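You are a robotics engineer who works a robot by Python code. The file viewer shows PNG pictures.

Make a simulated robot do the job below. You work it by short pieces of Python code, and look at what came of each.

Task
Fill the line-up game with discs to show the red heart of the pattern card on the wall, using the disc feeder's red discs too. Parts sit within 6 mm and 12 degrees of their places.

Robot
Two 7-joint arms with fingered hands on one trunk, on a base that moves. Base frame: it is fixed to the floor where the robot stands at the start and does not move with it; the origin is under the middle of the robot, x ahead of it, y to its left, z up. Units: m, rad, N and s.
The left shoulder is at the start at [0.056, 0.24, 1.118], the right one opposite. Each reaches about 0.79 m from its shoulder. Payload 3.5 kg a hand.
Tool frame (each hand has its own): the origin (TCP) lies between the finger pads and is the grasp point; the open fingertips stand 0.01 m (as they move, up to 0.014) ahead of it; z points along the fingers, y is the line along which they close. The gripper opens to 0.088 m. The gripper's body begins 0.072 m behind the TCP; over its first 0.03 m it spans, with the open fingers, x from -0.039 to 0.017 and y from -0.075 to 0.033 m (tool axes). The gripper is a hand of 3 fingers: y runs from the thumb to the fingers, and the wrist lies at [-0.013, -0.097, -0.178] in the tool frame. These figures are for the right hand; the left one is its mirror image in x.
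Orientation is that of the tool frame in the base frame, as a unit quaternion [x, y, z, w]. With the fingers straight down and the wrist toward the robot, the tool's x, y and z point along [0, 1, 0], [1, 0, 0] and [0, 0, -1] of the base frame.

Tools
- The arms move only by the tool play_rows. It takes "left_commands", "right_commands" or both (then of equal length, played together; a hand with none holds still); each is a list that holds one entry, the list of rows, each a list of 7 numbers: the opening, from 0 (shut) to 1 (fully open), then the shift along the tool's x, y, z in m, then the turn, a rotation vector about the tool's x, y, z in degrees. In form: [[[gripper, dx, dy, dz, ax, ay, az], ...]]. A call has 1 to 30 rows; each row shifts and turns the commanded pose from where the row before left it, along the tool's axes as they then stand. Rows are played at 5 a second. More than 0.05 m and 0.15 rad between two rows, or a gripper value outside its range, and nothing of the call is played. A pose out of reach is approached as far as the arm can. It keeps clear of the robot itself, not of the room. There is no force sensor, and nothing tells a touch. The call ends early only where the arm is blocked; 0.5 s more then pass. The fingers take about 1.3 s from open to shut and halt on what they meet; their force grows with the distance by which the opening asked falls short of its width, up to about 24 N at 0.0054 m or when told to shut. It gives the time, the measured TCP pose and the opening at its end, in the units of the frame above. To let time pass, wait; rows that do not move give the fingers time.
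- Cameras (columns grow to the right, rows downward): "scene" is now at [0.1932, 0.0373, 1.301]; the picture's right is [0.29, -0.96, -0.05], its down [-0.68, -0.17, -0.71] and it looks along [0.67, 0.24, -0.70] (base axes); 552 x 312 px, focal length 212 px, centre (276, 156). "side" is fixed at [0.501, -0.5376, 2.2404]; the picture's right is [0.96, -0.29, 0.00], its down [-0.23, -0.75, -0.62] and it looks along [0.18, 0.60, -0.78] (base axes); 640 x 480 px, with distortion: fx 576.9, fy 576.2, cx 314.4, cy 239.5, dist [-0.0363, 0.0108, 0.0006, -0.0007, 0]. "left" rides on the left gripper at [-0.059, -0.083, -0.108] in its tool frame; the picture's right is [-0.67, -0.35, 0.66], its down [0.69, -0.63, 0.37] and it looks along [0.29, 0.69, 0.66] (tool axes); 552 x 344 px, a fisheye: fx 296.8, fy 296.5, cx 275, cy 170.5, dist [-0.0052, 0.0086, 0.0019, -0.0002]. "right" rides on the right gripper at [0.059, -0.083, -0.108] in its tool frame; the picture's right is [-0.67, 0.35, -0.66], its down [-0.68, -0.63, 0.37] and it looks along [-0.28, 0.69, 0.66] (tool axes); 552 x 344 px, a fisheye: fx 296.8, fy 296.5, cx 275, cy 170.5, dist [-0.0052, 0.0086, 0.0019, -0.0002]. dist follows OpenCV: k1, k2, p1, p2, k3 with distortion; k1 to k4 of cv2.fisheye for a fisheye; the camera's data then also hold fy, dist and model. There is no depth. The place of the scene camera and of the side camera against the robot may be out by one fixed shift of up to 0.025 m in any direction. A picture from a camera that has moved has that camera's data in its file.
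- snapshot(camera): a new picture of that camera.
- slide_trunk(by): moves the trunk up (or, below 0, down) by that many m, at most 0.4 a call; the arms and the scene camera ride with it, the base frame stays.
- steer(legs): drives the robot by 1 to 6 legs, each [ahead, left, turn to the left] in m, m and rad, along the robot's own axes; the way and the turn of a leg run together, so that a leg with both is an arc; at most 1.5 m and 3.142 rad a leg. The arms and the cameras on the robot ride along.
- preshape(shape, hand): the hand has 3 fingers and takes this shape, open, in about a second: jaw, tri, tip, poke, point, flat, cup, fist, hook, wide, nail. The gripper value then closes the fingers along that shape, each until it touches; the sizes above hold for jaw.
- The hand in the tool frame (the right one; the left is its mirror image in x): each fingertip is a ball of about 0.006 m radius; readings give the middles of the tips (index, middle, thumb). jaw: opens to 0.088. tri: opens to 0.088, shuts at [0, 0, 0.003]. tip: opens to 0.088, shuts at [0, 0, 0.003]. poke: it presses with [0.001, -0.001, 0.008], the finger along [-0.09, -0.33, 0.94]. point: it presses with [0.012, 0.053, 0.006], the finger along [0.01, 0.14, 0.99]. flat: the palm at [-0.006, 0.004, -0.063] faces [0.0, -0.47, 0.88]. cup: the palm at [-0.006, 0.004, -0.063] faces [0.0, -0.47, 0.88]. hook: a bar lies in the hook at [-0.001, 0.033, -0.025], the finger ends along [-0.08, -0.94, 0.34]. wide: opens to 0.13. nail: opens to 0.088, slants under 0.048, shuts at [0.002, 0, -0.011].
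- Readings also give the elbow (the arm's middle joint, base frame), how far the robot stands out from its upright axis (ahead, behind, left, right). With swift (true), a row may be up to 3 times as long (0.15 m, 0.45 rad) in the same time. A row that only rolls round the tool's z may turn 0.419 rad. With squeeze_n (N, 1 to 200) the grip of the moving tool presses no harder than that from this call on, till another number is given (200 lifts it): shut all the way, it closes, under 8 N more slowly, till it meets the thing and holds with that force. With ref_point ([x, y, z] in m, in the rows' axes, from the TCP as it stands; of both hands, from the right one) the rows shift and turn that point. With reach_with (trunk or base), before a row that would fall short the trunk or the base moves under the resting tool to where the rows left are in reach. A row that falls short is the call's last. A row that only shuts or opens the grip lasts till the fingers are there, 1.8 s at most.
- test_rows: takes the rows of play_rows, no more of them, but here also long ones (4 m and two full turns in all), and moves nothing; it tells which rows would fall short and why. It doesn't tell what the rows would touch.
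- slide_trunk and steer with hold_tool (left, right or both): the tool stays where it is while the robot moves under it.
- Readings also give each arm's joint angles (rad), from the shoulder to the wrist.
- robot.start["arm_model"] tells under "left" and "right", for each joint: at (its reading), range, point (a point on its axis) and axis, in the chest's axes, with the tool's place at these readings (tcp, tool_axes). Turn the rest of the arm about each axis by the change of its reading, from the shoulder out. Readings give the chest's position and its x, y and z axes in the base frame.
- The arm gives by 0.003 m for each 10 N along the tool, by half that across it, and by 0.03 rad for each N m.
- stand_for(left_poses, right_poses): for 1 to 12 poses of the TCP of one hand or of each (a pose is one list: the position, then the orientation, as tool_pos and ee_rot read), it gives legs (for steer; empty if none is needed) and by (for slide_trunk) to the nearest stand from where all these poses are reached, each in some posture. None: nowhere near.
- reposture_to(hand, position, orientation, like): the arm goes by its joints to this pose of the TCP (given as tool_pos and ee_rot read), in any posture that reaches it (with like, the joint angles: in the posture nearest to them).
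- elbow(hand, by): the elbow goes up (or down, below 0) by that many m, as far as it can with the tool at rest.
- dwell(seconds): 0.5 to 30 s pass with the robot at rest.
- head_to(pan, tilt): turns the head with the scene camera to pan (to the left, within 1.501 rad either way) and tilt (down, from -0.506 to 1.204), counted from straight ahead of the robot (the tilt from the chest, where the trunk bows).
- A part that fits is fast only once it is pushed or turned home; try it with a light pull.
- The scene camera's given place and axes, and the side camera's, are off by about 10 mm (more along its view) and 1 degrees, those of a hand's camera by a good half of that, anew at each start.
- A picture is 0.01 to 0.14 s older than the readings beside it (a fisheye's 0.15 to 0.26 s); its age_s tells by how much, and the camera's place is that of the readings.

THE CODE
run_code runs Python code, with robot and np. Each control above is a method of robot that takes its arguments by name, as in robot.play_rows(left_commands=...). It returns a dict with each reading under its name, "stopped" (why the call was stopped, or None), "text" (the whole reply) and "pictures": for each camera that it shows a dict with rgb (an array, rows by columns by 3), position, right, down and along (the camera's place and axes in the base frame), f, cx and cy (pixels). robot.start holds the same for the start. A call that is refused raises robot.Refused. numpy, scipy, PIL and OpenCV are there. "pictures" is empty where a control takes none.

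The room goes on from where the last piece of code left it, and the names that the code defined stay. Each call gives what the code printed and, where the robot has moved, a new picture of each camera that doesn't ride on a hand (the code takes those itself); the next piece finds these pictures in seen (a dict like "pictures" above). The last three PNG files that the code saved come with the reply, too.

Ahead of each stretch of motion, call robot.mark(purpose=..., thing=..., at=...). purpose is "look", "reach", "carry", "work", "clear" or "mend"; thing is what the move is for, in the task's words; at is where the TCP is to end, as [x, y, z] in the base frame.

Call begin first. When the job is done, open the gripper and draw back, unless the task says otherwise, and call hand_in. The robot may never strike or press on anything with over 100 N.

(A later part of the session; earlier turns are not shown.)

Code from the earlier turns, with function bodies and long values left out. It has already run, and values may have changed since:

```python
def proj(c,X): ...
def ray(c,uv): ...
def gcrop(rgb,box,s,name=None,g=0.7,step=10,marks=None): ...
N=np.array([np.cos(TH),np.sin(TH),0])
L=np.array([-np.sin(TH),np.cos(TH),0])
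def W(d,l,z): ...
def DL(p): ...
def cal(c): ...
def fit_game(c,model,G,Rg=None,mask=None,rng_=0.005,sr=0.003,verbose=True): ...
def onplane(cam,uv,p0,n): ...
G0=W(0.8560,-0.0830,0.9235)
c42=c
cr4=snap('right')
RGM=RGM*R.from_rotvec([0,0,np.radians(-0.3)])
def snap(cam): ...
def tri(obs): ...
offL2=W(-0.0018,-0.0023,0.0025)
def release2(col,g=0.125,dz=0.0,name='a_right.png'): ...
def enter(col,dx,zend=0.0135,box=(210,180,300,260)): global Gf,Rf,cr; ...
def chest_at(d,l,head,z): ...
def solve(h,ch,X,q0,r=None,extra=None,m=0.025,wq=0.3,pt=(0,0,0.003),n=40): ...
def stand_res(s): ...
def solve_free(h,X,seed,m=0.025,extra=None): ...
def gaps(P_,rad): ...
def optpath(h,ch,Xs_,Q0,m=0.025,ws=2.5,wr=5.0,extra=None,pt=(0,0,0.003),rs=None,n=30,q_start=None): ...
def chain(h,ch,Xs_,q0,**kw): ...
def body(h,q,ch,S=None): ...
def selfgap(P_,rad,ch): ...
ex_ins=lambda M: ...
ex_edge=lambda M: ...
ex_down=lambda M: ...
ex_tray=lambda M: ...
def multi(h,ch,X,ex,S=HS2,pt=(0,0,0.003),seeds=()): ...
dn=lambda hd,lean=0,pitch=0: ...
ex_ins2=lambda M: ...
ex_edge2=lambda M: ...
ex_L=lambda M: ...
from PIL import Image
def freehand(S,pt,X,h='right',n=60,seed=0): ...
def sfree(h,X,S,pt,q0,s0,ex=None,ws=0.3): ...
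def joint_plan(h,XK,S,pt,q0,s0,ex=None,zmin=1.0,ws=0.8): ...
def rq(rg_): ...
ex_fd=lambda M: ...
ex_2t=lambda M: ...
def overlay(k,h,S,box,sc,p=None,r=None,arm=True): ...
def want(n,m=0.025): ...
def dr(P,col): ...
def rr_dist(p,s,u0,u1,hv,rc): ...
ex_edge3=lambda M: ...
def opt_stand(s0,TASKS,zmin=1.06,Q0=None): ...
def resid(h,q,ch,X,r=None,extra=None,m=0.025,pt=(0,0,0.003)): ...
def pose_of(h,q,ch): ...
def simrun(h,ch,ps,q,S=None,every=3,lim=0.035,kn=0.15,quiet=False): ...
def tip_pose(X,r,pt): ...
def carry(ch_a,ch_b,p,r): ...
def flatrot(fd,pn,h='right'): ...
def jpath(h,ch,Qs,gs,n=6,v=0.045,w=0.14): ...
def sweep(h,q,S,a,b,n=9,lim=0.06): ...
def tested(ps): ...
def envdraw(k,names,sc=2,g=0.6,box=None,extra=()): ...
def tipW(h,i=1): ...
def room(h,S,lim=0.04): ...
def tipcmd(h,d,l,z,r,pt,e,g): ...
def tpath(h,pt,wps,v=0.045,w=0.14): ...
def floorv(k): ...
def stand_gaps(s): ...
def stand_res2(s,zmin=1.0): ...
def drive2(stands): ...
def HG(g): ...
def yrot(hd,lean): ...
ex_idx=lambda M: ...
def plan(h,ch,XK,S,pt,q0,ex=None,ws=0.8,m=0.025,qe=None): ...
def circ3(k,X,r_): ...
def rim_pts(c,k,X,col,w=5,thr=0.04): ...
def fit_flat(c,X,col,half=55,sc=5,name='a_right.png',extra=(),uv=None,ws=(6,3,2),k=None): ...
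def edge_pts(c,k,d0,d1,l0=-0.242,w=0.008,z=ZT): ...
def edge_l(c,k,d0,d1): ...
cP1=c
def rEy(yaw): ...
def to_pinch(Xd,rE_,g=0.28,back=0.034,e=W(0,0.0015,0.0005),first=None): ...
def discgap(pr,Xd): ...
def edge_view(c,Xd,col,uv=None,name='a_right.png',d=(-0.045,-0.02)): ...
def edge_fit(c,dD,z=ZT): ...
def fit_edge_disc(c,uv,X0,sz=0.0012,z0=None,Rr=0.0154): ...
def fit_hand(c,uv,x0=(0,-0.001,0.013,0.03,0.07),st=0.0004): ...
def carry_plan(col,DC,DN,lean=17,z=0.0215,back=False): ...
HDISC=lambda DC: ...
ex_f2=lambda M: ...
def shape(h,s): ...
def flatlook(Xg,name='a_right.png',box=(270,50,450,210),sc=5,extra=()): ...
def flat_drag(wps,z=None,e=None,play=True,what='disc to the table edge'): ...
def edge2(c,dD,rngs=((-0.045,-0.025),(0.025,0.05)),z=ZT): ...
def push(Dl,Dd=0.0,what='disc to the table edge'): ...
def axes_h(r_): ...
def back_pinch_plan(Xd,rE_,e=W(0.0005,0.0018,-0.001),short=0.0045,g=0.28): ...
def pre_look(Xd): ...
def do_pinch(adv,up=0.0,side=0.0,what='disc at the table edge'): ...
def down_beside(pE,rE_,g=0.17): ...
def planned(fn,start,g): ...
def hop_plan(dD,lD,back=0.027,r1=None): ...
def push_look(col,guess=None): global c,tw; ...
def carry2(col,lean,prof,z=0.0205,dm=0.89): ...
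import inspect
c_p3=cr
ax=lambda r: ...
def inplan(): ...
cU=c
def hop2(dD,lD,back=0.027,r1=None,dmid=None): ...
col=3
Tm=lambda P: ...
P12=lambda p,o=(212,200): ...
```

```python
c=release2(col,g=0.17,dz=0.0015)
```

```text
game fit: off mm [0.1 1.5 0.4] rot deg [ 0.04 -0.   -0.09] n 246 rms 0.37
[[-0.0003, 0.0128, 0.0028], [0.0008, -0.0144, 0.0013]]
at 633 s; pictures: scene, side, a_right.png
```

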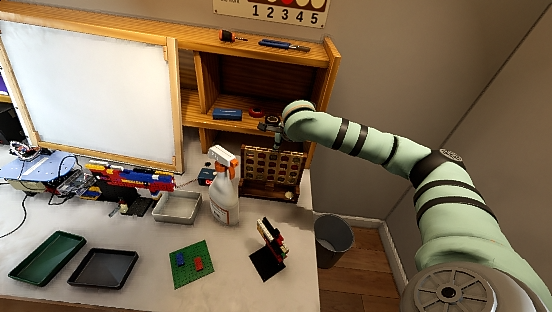

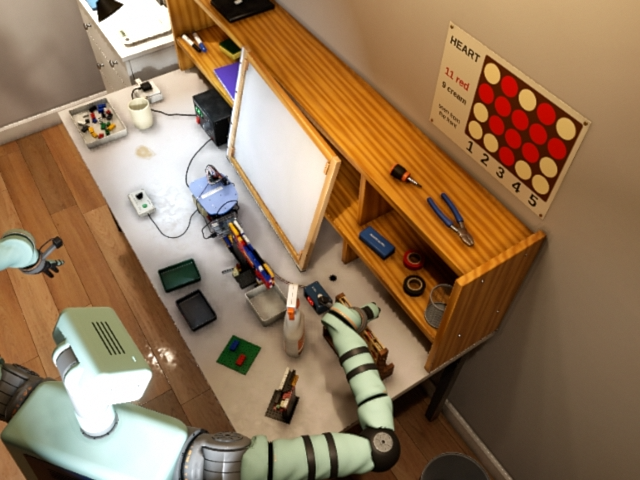

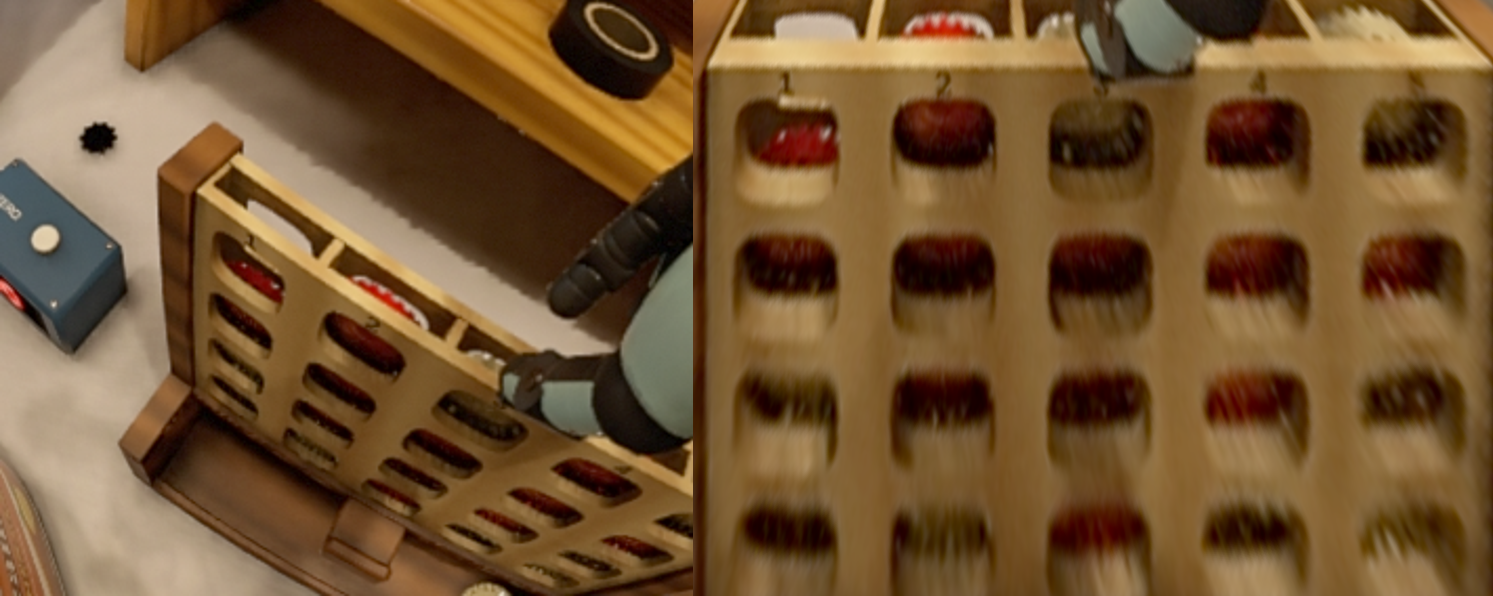

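```python
import types
fs=[(k,v) for k,v in globals().items() if isinstance(v,types.FunctionType) and v.__code__.co_filename.startswith('code')]
fs.sort(key=lambda kv:int(kv[1].__code__.co_filename[4:]))
print(', '.join('%s(%s)'%(k,v.__code__.co_filename[4:]) for k,v in fs))
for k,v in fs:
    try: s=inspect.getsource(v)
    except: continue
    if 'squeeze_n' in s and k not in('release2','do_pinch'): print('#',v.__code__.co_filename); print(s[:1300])
```

```text
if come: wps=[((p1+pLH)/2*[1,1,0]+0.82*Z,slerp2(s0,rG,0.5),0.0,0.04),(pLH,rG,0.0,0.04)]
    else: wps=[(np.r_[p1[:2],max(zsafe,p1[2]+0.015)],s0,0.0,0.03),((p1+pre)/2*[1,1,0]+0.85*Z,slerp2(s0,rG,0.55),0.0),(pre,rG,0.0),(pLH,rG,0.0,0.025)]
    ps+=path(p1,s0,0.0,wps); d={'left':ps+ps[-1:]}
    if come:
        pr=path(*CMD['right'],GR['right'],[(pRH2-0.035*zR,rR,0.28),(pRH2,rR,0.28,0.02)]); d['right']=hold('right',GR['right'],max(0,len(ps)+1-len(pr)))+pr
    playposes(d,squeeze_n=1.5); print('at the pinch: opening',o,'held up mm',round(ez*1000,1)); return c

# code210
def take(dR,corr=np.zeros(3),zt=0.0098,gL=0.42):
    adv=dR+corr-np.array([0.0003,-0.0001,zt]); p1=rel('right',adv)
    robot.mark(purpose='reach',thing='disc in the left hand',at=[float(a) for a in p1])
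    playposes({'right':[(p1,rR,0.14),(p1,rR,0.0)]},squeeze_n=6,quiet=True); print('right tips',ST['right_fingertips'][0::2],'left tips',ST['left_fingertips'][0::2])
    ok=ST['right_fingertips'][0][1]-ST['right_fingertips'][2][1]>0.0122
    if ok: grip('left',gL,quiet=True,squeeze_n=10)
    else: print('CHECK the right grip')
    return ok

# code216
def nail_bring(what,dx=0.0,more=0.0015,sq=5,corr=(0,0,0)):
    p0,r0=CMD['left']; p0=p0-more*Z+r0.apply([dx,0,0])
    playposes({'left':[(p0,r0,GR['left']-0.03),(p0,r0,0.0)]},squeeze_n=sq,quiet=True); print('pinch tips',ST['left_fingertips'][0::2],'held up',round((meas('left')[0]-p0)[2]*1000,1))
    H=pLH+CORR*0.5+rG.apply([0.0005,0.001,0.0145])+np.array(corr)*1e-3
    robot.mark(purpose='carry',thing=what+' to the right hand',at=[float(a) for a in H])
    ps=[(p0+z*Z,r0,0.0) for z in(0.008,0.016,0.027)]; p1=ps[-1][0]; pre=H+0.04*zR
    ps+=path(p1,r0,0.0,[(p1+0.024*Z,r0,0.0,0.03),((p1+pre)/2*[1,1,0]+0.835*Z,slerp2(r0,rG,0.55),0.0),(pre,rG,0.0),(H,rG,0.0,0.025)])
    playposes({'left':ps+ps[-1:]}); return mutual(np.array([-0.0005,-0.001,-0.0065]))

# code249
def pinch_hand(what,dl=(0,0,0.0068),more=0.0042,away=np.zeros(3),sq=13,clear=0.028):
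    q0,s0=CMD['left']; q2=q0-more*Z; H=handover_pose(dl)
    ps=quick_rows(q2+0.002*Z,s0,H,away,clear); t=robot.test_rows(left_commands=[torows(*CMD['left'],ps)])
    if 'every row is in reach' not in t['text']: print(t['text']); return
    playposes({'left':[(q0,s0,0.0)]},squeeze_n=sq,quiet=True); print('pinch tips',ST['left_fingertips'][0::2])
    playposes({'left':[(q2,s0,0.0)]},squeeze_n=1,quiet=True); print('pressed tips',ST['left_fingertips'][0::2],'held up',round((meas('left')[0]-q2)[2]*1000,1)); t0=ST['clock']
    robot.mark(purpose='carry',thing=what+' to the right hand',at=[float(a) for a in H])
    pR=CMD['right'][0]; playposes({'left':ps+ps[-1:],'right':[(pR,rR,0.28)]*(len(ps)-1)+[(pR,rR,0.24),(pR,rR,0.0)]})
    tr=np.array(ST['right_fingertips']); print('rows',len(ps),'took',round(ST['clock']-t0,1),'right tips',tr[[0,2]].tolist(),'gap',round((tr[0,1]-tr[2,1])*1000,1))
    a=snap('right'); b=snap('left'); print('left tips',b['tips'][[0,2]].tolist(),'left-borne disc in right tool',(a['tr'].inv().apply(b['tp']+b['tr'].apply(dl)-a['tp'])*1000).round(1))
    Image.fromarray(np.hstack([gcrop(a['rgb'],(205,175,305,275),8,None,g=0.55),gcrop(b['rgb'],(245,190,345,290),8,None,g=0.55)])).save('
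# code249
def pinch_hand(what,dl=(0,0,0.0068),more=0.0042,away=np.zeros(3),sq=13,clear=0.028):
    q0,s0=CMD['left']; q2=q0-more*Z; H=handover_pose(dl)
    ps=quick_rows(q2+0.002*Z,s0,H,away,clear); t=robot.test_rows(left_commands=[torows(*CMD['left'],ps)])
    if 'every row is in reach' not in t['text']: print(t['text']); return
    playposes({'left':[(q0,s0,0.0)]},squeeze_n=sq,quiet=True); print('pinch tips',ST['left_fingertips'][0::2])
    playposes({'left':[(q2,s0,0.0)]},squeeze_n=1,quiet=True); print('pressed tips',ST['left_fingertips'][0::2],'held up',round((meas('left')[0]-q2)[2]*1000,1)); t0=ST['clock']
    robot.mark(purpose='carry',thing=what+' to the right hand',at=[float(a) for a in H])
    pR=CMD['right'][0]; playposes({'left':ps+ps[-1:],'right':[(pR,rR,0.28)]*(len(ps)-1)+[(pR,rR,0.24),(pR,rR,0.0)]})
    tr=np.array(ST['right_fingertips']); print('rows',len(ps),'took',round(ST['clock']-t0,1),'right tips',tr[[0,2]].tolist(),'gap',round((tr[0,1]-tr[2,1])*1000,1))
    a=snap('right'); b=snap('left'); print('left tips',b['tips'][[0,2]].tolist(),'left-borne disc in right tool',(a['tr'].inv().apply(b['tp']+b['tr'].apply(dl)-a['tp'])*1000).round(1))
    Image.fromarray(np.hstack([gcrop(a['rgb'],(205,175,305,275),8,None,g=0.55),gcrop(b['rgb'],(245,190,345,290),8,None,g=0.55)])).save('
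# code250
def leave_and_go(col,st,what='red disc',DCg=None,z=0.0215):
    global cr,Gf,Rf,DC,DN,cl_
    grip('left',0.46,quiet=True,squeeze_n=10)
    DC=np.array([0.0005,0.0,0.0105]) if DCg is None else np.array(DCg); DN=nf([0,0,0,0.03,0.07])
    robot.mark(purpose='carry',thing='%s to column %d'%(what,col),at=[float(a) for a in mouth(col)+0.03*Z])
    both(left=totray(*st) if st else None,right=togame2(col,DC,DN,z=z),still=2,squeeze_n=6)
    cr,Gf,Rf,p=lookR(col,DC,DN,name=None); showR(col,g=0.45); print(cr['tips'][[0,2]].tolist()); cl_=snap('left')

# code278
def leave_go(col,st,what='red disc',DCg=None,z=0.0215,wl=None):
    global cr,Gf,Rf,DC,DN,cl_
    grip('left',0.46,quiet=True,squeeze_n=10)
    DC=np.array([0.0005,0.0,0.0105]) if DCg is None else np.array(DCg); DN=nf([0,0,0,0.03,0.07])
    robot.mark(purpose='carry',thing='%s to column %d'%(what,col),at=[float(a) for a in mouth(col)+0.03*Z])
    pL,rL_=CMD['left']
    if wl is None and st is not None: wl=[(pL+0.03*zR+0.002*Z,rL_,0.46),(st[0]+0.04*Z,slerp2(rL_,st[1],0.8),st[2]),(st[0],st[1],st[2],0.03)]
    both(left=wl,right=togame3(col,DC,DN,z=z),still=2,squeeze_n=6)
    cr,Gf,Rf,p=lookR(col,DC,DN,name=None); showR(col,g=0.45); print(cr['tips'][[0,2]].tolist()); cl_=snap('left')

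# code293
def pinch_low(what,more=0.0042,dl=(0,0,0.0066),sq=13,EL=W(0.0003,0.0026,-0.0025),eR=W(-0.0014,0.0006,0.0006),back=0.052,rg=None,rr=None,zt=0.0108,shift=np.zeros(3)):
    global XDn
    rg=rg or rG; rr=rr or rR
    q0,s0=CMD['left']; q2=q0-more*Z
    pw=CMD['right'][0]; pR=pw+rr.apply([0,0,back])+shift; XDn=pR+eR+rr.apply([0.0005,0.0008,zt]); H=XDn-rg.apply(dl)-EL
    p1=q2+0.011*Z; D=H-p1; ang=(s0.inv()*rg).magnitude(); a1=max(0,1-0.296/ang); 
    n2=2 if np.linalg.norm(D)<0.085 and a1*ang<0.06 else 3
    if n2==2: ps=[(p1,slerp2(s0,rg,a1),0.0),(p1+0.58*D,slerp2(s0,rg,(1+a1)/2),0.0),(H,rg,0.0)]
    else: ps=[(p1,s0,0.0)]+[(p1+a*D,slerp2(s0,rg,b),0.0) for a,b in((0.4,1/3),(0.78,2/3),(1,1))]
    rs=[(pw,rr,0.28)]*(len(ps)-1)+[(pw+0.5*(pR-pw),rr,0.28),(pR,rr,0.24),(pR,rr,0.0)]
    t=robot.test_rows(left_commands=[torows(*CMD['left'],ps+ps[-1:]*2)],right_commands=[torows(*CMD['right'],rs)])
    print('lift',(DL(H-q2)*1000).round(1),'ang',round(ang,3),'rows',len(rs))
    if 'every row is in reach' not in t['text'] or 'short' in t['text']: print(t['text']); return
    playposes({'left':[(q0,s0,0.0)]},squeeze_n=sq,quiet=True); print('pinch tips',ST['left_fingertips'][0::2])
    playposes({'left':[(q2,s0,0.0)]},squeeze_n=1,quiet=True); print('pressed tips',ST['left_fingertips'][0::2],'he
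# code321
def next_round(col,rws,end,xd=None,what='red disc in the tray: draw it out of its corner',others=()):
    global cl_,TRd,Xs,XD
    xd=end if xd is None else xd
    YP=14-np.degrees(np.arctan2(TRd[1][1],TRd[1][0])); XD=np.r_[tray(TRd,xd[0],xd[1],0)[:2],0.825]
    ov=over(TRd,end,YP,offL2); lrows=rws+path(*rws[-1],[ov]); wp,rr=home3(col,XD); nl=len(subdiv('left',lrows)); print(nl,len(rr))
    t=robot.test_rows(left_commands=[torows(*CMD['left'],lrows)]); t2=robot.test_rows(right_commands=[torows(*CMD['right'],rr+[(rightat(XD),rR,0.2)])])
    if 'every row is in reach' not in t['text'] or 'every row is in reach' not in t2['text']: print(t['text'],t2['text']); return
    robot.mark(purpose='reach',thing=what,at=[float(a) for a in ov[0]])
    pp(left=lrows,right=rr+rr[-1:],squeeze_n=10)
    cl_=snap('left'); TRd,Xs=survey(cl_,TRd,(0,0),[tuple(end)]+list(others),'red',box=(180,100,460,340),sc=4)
at 633 s; pictures: none, as the robot has not moved
```

```python
print(', '.join('%s(%s)'%(k,v.__code__.co_filename[4:]) for k,v in fs))
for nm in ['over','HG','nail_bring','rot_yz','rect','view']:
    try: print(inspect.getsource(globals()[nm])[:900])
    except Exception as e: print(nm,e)
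print(HG(0.45).round(4)); print(offL2)
```

```text
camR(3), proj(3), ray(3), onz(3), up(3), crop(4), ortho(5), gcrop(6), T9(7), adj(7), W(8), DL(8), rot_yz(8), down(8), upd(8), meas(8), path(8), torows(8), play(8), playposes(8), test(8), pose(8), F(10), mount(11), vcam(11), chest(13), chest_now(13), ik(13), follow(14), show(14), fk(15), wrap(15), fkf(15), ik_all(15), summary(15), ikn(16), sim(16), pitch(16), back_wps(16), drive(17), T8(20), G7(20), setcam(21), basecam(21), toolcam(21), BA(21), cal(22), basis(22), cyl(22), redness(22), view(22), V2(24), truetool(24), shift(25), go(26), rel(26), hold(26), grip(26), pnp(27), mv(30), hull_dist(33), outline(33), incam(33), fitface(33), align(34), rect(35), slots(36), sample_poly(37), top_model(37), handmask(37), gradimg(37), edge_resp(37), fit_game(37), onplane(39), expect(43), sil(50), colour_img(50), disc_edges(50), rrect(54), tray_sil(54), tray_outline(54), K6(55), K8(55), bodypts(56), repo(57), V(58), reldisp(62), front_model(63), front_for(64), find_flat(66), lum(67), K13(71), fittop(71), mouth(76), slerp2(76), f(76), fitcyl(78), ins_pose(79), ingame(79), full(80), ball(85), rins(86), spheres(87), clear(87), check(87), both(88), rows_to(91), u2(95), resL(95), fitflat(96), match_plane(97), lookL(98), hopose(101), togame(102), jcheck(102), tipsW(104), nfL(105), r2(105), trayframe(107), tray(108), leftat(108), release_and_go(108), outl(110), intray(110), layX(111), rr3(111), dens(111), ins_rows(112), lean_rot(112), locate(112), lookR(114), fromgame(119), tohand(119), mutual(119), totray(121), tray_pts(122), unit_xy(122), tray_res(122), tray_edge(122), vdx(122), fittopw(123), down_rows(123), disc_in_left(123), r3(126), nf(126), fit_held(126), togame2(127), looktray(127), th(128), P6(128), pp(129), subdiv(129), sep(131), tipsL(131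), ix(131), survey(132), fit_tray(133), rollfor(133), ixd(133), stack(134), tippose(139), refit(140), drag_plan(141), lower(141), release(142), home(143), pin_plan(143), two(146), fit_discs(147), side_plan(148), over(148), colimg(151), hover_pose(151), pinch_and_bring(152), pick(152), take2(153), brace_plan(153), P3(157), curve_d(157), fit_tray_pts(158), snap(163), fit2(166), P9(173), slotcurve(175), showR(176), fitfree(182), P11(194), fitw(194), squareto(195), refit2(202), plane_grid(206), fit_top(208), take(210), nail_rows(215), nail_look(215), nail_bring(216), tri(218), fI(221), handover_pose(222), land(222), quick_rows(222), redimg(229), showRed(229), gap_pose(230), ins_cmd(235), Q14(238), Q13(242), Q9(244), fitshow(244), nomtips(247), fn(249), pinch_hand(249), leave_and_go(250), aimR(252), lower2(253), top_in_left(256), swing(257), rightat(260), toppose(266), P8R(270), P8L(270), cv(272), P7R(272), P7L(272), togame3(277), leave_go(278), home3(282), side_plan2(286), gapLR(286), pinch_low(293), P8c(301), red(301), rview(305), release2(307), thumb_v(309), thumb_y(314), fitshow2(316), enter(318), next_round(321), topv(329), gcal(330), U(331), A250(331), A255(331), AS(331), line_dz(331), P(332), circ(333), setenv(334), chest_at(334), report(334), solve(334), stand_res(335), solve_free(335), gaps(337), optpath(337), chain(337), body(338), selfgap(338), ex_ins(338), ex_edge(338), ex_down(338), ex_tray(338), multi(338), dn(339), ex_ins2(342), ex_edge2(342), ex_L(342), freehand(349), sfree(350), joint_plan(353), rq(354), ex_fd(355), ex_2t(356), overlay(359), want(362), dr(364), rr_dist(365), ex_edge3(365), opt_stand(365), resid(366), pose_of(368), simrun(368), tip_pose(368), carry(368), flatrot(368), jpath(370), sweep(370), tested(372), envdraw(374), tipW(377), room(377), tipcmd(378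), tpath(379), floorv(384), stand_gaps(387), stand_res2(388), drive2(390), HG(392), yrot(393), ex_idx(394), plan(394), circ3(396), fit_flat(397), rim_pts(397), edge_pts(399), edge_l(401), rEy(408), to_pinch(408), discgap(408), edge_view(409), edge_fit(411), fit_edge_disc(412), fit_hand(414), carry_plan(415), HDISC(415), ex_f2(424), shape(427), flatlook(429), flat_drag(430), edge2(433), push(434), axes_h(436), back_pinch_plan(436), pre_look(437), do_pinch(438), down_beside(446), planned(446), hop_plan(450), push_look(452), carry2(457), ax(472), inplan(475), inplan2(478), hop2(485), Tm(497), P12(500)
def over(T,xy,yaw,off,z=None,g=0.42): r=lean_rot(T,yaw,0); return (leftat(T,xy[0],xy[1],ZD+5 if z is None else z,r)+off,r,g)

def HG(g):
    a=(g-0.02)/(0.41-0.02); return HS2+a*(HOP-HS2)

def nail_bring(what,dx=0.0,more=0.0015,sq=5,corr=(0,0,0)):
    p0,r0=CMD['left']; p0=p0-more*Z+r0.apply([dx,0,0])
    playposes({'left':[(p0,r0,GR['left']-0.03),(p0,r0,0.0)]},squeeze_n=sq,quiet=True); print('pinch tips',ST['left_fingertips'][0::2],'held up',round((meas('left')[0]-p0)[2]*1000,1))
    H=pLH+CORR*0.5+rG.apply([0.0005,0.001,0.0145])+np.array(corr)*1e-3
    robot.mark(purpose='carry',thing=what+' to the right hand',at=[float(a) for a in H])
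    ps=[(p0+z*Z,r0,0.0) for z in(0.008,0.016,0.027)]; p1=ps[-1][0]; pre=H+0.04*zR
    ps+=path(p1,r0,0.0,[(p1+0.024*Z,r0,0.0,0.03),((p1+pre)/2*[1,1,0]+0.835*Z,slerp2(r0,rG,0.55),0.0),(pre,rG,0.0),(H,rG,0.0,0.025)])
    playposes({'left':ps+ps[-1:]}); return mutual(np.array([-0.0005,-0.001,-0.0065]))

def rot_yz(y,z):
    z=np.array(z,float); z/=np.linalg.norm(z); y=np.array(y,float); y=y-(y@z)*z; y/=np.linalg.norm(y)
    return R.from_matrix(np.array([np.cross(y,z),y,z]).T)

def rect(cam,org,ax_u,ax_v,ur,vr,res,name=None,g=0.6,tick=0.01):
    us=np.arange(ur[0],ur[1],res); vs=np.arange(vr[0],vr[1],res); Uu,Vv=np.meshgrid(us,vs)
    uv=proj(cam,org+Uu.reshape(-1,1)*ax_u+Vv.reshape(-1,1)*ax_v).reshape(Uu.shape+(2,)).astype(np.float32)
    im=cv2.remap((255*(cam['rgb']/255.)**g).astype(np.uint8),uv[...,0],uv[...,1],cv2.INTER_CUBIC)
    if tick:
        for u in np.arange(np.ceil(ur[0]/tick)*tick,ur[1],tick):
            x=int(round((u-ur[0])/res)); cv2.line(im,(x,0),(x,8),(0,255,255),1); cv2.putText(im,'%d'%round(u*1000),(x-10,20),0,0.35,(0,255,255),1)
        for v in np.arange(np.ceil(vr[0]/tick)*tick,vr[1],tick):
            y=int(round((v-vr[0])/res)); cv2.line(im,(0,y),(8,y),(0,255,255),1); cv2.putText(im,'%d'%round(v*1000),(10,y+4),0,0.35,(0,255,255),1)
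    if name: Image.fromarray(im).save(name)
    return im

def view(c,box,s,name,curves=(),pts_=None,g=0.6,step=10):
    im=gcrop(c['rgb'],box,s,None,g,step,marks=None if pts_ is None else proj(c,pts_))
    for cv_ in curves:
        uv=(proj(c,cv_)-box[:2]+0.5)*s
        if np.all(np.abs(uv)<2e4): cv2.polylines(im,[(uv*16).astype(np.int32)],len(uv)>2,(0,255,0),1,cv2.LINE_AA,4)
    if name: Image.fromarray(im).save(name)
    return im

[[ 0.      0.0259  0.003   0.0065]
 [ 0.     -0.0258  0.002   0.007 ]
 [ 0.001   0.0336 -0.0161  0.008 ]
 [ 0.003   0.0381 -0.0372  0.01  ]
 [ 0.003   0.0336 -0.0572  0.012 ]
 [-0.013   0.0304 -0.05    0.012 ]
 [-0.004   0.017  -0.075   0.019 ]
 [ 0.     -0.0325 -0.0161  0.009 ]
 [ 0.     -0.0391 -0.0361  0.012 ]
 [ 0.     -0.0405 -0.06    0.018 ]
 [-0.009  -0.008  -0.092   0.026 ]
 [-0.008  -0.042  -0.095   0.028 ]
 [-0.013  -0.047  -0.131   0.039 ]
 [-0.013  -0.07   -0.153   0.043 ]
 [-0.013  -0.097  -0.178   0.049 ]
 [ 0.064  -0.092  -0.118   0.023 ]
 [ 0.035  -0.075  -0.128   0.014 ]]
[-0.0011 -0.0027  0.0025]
at 633 s; pictures: none, as the robot has not moved
```

```python
cs=snap('scene'); cd=snap('side'); cT=snap('right')
Image.fromarray(np.hstack([gcrop(cs['rgb'],(232,165,312,215),11,None,g=0.5)])).save('a.png')
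Image.fromarray(gcrop(cT['rgb'],(40,170,330,344),6,None,g=0.6)).save('b.png')
Image.fromarray(np.hstack([gcrop(cU['rgb'],(280,230,400,344),7,None,g=0.6)])).save('c.png')
```

```text
at 634 s; pictures: a.png, b.png, c.png
```

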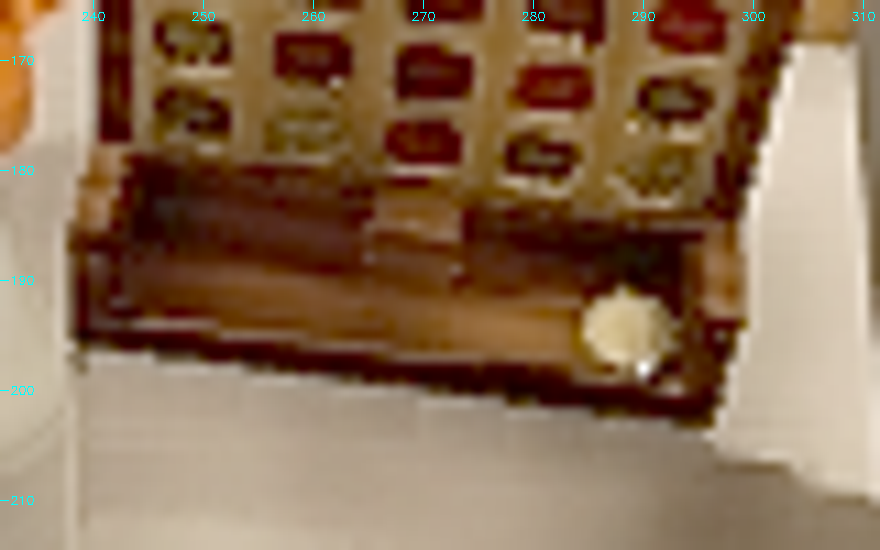

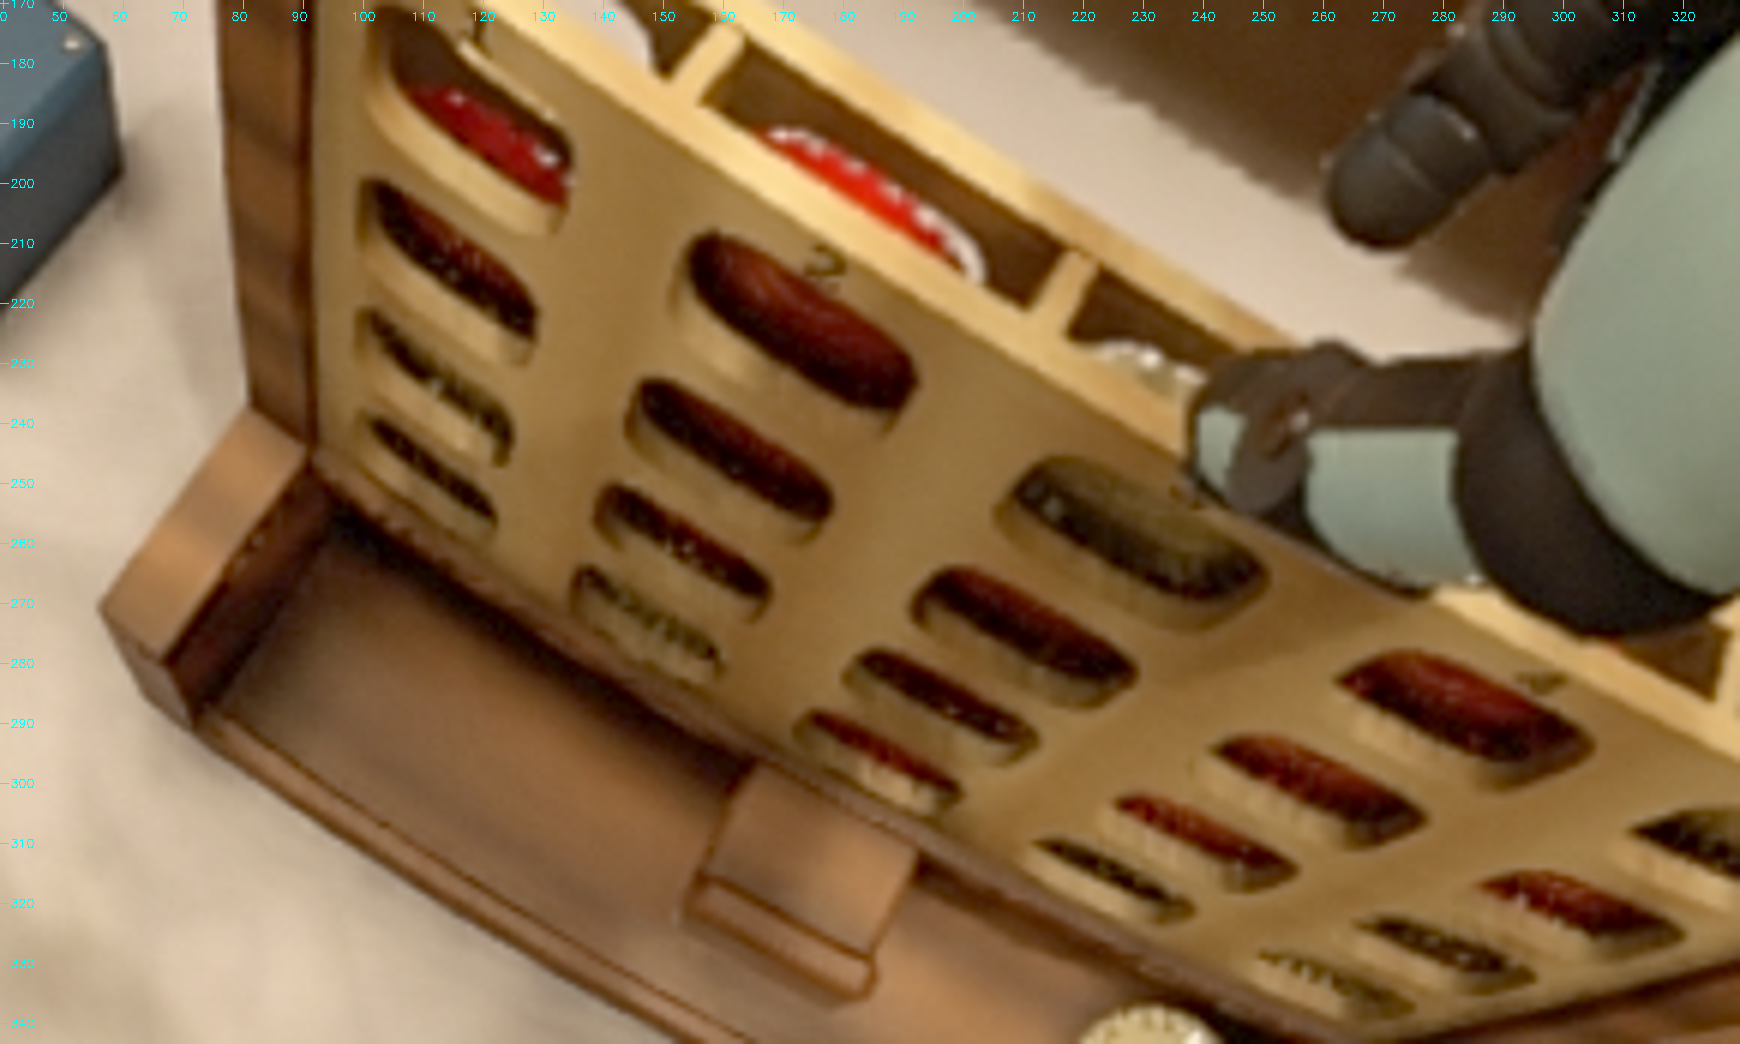

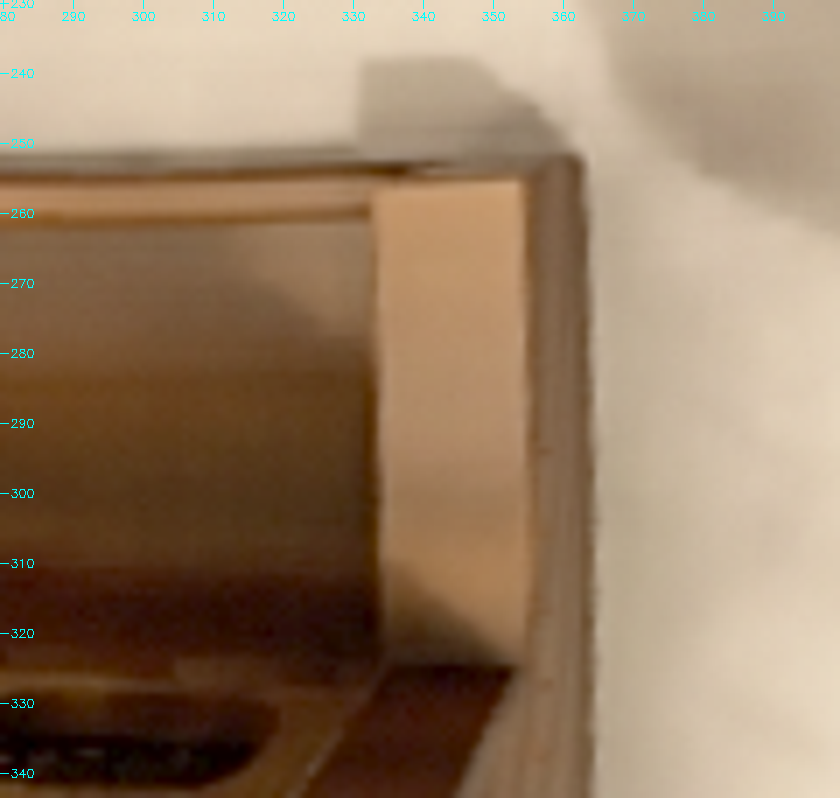

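```python
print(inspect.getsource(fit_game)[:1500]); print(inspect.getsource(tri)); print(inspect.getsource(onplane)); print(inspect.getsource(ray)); print('G0',DL(G0),RGM.as_rotvec(),N,L)
Image.fromarray(gcrop(c_p3['rgb'],(60,220,300,344),7,None,g=0.6)).save('b.png')
pics=[(k,DL(v['position']).round(3),DL(v['along']).round(2)) for k,v in globals().items() if isinstance(v,dict) and 'rgb' in v and 'position' in v]
for p_ in pics: print(*p_)
```

```text
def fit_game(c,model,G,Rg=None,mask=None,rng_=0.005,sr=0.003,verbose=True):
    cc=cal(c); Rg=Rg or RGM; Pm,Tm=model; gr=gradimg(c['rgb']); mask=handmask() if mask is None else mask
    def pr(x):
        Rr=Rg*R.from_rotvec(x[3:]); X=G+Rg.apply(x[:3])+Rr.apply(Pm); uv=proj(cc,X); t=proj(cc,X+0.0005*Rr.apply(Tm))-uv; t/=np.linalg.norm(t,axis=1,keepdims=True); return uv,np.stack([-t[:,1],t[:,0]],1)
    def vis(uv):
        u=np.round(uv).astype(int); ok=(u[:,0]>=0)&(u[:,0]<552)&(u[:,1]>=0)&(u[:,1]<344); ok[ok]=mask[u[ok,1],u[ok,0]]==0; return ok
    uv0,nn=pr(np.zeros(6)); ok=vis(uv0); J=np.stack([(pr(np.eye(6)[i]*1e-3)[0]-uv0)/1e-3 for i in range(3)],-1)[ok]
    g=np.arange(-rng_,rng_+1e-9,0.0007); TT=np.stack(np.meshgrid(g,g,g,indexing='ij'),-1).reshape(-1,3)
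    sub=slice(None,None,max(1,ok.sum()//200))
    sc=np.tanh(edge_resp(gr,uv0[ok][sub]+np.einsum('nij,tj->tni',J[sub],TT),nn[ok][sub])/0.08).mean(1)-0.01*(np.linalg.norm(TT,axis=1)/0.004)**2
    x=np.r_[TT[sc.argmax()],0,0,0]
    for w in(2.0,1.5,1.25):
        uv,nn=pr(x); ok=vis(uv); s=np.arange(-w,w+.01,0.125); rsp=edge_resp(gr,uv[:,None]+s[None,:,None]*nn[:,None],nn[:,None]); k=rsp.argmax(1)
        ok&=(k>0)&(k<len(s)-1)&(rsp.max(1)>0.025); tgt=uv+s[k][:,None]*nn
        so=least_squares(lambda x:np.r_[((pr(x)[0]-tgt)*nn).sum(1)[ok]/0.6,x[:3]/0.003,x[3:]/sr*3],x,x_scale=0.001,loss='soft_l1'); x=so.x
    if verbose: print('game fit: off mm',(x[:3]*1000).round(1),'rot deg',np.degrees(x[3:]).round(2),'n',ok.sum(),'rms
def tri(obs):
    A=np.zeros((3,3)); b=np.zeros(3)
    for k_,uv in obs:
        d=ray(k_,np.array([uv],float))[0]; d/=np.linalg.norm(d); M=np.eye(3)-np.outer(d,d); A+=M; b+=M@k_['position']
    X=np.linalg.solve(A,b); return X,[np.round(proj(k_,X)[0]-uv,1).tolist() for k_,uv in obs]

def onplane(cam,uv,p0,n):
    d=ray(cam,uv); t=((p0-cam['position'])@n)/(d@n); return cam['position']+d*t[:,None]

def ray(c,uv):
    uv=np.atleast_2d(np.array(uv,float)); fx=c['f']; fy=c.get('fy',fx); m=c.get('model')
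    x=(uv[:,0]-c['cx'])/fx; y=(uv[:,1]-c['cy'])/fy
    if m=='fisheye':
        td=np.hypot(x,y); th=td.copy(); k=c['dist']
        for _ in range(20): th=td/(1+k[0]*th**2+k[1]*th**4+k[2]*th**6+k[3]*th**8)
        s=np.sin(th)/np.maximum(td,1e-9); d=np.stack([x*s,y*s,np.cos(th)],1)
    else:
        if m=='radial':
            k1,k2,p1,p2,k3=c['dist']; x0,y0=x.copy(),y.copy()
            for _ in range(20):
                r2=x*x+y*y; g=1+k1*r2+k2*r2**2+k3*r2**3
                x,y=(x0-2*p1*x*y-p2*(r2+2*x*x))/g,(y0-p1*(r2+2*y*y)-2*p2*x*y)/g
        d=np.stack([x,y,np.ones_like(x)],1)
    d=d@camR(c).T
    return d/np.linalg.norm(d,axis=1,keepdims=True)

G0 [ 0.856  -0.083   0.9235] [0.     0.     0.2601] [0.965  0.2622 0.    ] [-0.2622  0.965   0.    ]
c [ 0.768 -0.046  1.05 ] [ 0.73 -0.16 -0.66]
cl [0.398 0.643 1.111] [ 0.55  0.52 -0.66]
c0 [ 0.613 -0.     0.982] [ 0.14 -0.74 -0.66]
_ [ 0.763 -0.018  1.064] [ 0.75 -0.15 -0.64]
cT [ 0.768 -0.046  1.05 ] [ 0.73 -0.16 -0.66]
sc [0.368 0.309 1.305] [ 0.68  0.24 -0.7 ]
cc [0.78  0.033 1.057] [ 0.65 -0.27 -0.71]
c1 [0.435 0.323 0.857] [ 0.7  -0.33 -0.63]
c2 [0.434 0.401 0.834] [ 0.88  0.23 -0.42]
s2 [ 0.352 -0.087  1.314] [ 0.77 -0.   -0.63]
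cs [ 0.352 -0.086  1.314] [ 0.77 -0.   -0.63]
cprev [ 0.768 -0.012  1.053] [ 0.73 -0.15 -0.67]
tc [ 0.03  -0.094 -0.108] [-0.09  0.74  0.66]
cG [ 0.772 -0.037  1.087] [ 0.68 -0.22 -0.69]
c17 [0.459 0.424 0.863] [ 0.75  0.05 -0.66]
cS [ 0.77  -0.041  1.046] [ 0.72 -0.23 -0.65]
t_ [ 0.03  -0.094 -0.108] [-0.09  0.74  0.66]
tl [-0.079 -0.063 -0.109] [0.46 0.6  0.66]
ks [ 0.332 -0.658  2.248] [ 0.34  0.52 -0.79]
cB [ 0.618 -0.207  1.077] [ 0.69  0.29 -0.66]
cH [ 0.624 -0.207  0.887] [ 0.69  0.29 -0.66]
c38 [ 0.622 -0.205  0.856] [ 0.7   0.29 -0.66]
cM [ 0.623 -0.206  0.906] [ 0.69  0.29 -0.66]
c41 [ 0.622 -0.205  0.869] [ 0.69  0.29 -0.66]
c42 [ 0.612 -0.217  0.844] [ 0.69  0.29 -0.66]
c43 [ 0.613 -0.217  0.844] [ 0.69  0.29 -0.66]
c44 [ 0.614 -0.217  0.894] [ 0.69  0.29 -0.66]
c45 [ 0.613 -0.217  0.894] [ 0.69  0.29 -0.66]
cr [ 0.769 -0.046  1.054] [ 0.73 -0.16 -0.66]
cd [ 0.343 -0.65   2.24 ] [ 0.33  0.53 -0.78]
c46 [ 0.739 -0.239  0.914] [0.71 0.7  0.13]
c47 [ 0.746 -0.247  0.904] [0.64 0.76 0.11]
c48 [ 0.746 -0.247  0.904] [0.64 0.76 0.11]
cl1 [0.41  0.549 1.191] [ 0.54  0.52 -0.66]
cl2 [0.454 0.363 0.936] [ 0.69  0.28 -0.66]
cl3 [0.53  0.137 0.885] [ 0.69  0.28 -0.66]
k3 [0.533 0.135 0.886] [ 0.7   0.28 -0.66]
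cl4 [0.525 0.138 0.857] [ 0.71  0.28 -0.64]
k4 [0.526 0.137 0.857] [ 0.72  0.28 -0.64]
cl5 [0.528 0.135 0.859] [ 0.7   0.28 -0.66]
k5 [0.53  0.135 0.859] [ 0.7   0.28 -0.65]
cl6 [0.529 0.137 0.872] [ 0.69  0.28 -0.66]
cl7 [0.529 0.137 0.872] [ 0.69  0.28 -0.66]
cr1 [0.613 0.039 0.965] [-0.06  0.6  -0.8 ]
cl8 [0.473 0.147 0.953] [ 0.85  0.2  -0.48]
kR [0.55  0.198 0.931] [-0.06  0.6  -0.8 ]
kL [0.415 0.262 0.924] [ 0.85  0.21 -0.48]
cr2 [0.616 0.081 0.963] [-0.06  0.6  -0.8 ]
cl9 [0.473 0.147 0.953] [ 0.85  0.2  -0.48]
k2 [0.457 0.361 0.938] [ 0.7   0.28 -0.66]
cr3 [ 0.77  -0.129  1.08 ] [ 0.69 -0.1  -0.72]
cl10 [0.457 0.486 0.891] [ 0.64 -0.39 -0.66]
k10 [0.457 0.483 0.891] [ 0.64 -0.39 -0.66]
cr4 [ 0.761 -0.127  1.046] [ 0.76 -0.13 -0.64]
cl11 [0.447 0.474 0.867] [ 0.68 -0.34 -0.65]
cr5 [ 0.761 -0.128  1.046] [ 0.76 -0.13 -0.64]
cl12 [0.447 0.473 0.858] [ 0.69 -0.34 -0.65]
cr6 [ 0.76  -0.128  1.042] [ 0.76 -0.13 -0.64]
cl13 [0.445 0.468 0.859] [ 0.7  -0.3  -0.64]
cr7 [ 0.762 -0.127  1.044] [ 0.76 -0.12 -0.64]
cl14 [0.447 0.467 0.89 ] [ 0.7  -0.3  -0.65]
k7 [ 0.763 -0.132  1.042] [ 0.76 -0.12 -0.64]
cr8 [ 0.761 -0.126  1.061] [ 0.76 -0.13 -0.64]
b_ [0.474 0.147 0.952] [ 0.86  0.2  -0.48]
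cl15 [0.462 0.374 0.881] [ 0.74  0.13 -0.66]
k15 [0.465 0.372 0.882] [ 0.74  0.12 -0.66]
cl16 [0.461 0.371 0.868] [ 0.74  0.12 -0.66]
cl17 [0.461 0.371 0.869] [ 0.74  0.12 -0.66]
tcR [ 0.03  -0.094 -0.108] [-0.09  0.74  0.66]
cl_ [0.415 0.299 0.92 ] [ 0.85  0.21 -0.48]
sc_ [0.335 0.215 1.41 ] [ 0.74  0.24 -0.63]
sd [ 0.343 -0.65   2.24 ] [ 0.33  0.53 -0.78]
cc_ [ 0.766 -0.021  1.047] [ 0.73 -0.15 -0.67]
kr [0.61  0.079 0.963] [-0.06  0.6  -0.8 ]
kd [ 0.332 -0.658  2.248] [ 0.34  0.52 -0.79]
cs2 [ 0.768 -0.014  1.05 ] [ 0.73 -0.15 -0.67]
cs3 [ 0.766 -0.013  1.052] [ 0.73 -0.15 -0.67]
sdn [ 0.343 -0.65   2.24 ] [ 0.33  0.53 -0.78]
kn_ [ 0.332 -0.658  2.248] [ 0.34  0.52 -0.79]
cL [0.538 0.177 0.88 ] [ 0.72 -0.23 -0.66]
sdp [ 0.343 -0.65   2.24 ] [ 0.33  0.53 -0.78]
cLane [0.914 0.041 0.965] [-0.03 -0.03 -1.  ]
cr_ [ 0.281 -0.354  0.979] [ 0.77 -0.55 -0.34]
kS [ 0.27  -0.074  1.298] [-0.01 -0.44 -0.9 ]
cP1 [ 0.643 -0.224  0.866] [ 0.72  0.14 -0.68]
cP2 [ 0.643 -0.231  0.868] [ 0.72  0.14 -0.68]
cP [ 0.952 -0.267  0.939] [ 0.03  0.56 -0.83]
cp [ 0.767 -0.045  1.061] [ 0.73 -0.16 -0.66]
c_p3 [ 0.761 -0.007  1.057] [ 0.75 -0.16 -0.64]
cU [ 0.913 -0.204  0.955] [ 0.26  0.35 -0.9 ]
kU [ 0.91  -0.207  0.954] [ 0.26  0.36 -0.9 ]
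at 634 s; pictures: b.png
```

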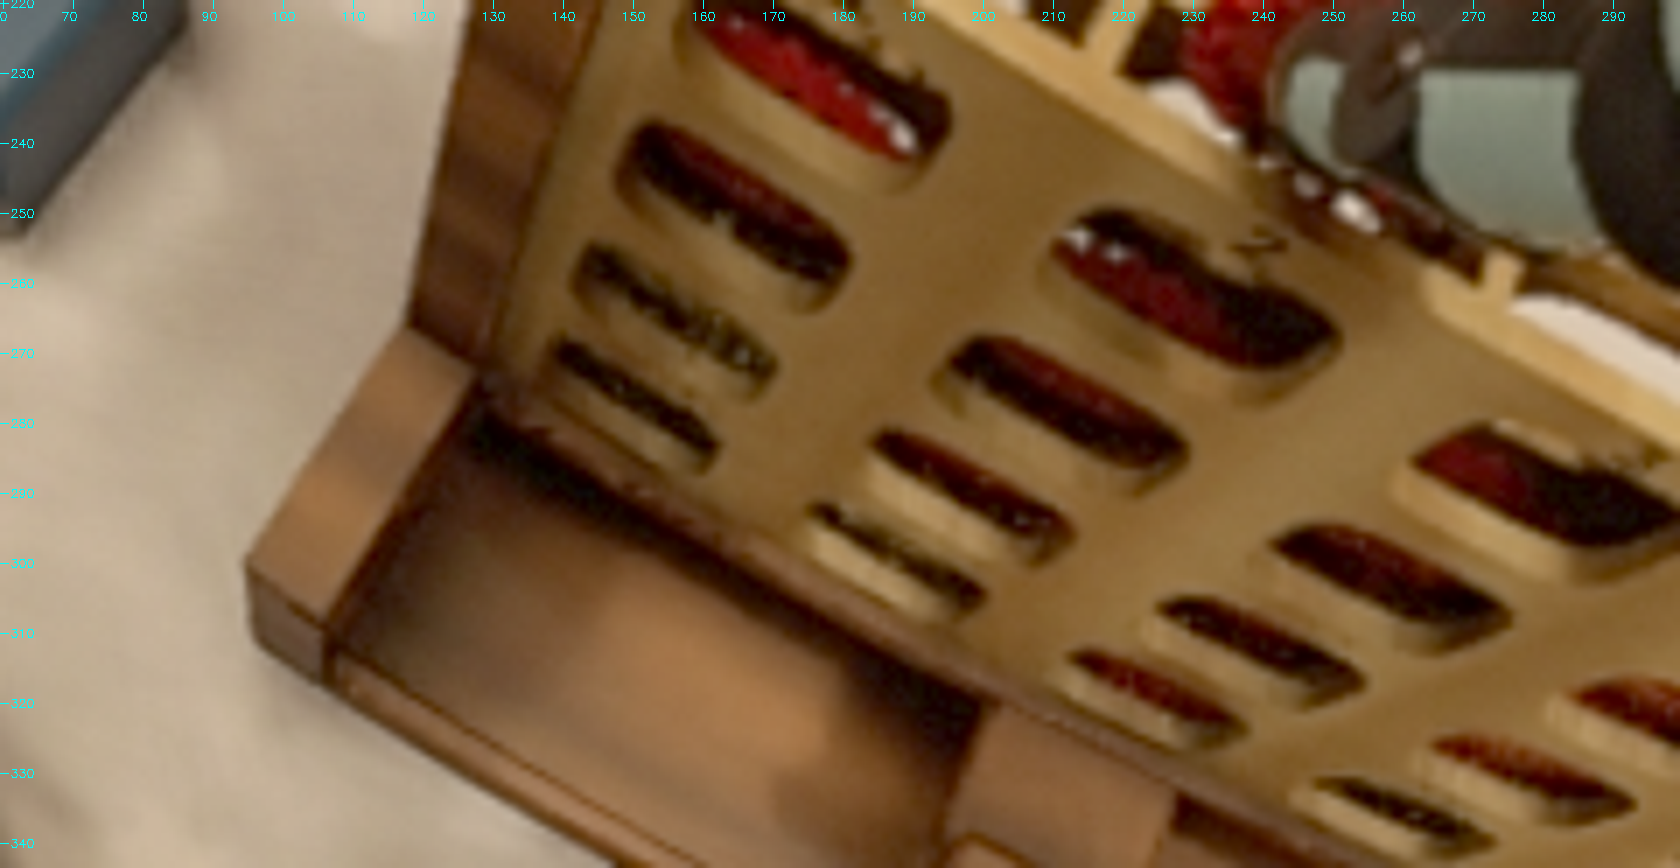

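```python
def around(c_,X,hw,hh,s,g=0.55,**kw):
    k_=cal(c_); u=proj(k_,X)[0].astype(int); H_,W_=c_['rgb'].shape[:2]; b=(max(0,u[0]-hw),max(0,u[1]-hh),min(W_,u[0]+hw),min(H_,u[1]+hh)); print(b); return gcrop(c_['rgb'],b,s,None,g=g,**kw)
Xt=W(0.825,-0.125,0.77)
Image.fromarray(around(cP1,Xt,110,65,7)).save('a.png')
Image.fromarray(around(c42,Xt,110,65,7)).save('b.png')
Image.fromarray(around(cr4,Xt,110,65,7)).save('c.png')
```

```text
(np.int64(100), 0, np.int64(320), np.int64(130))
(np.int64(264), np.int64(34), np.int64(484), np.int64(164))
(np.int64(25), np.int64(242), np.int64(245), 344)
at 634 s; pictures: a.png, b.png, c.png
```

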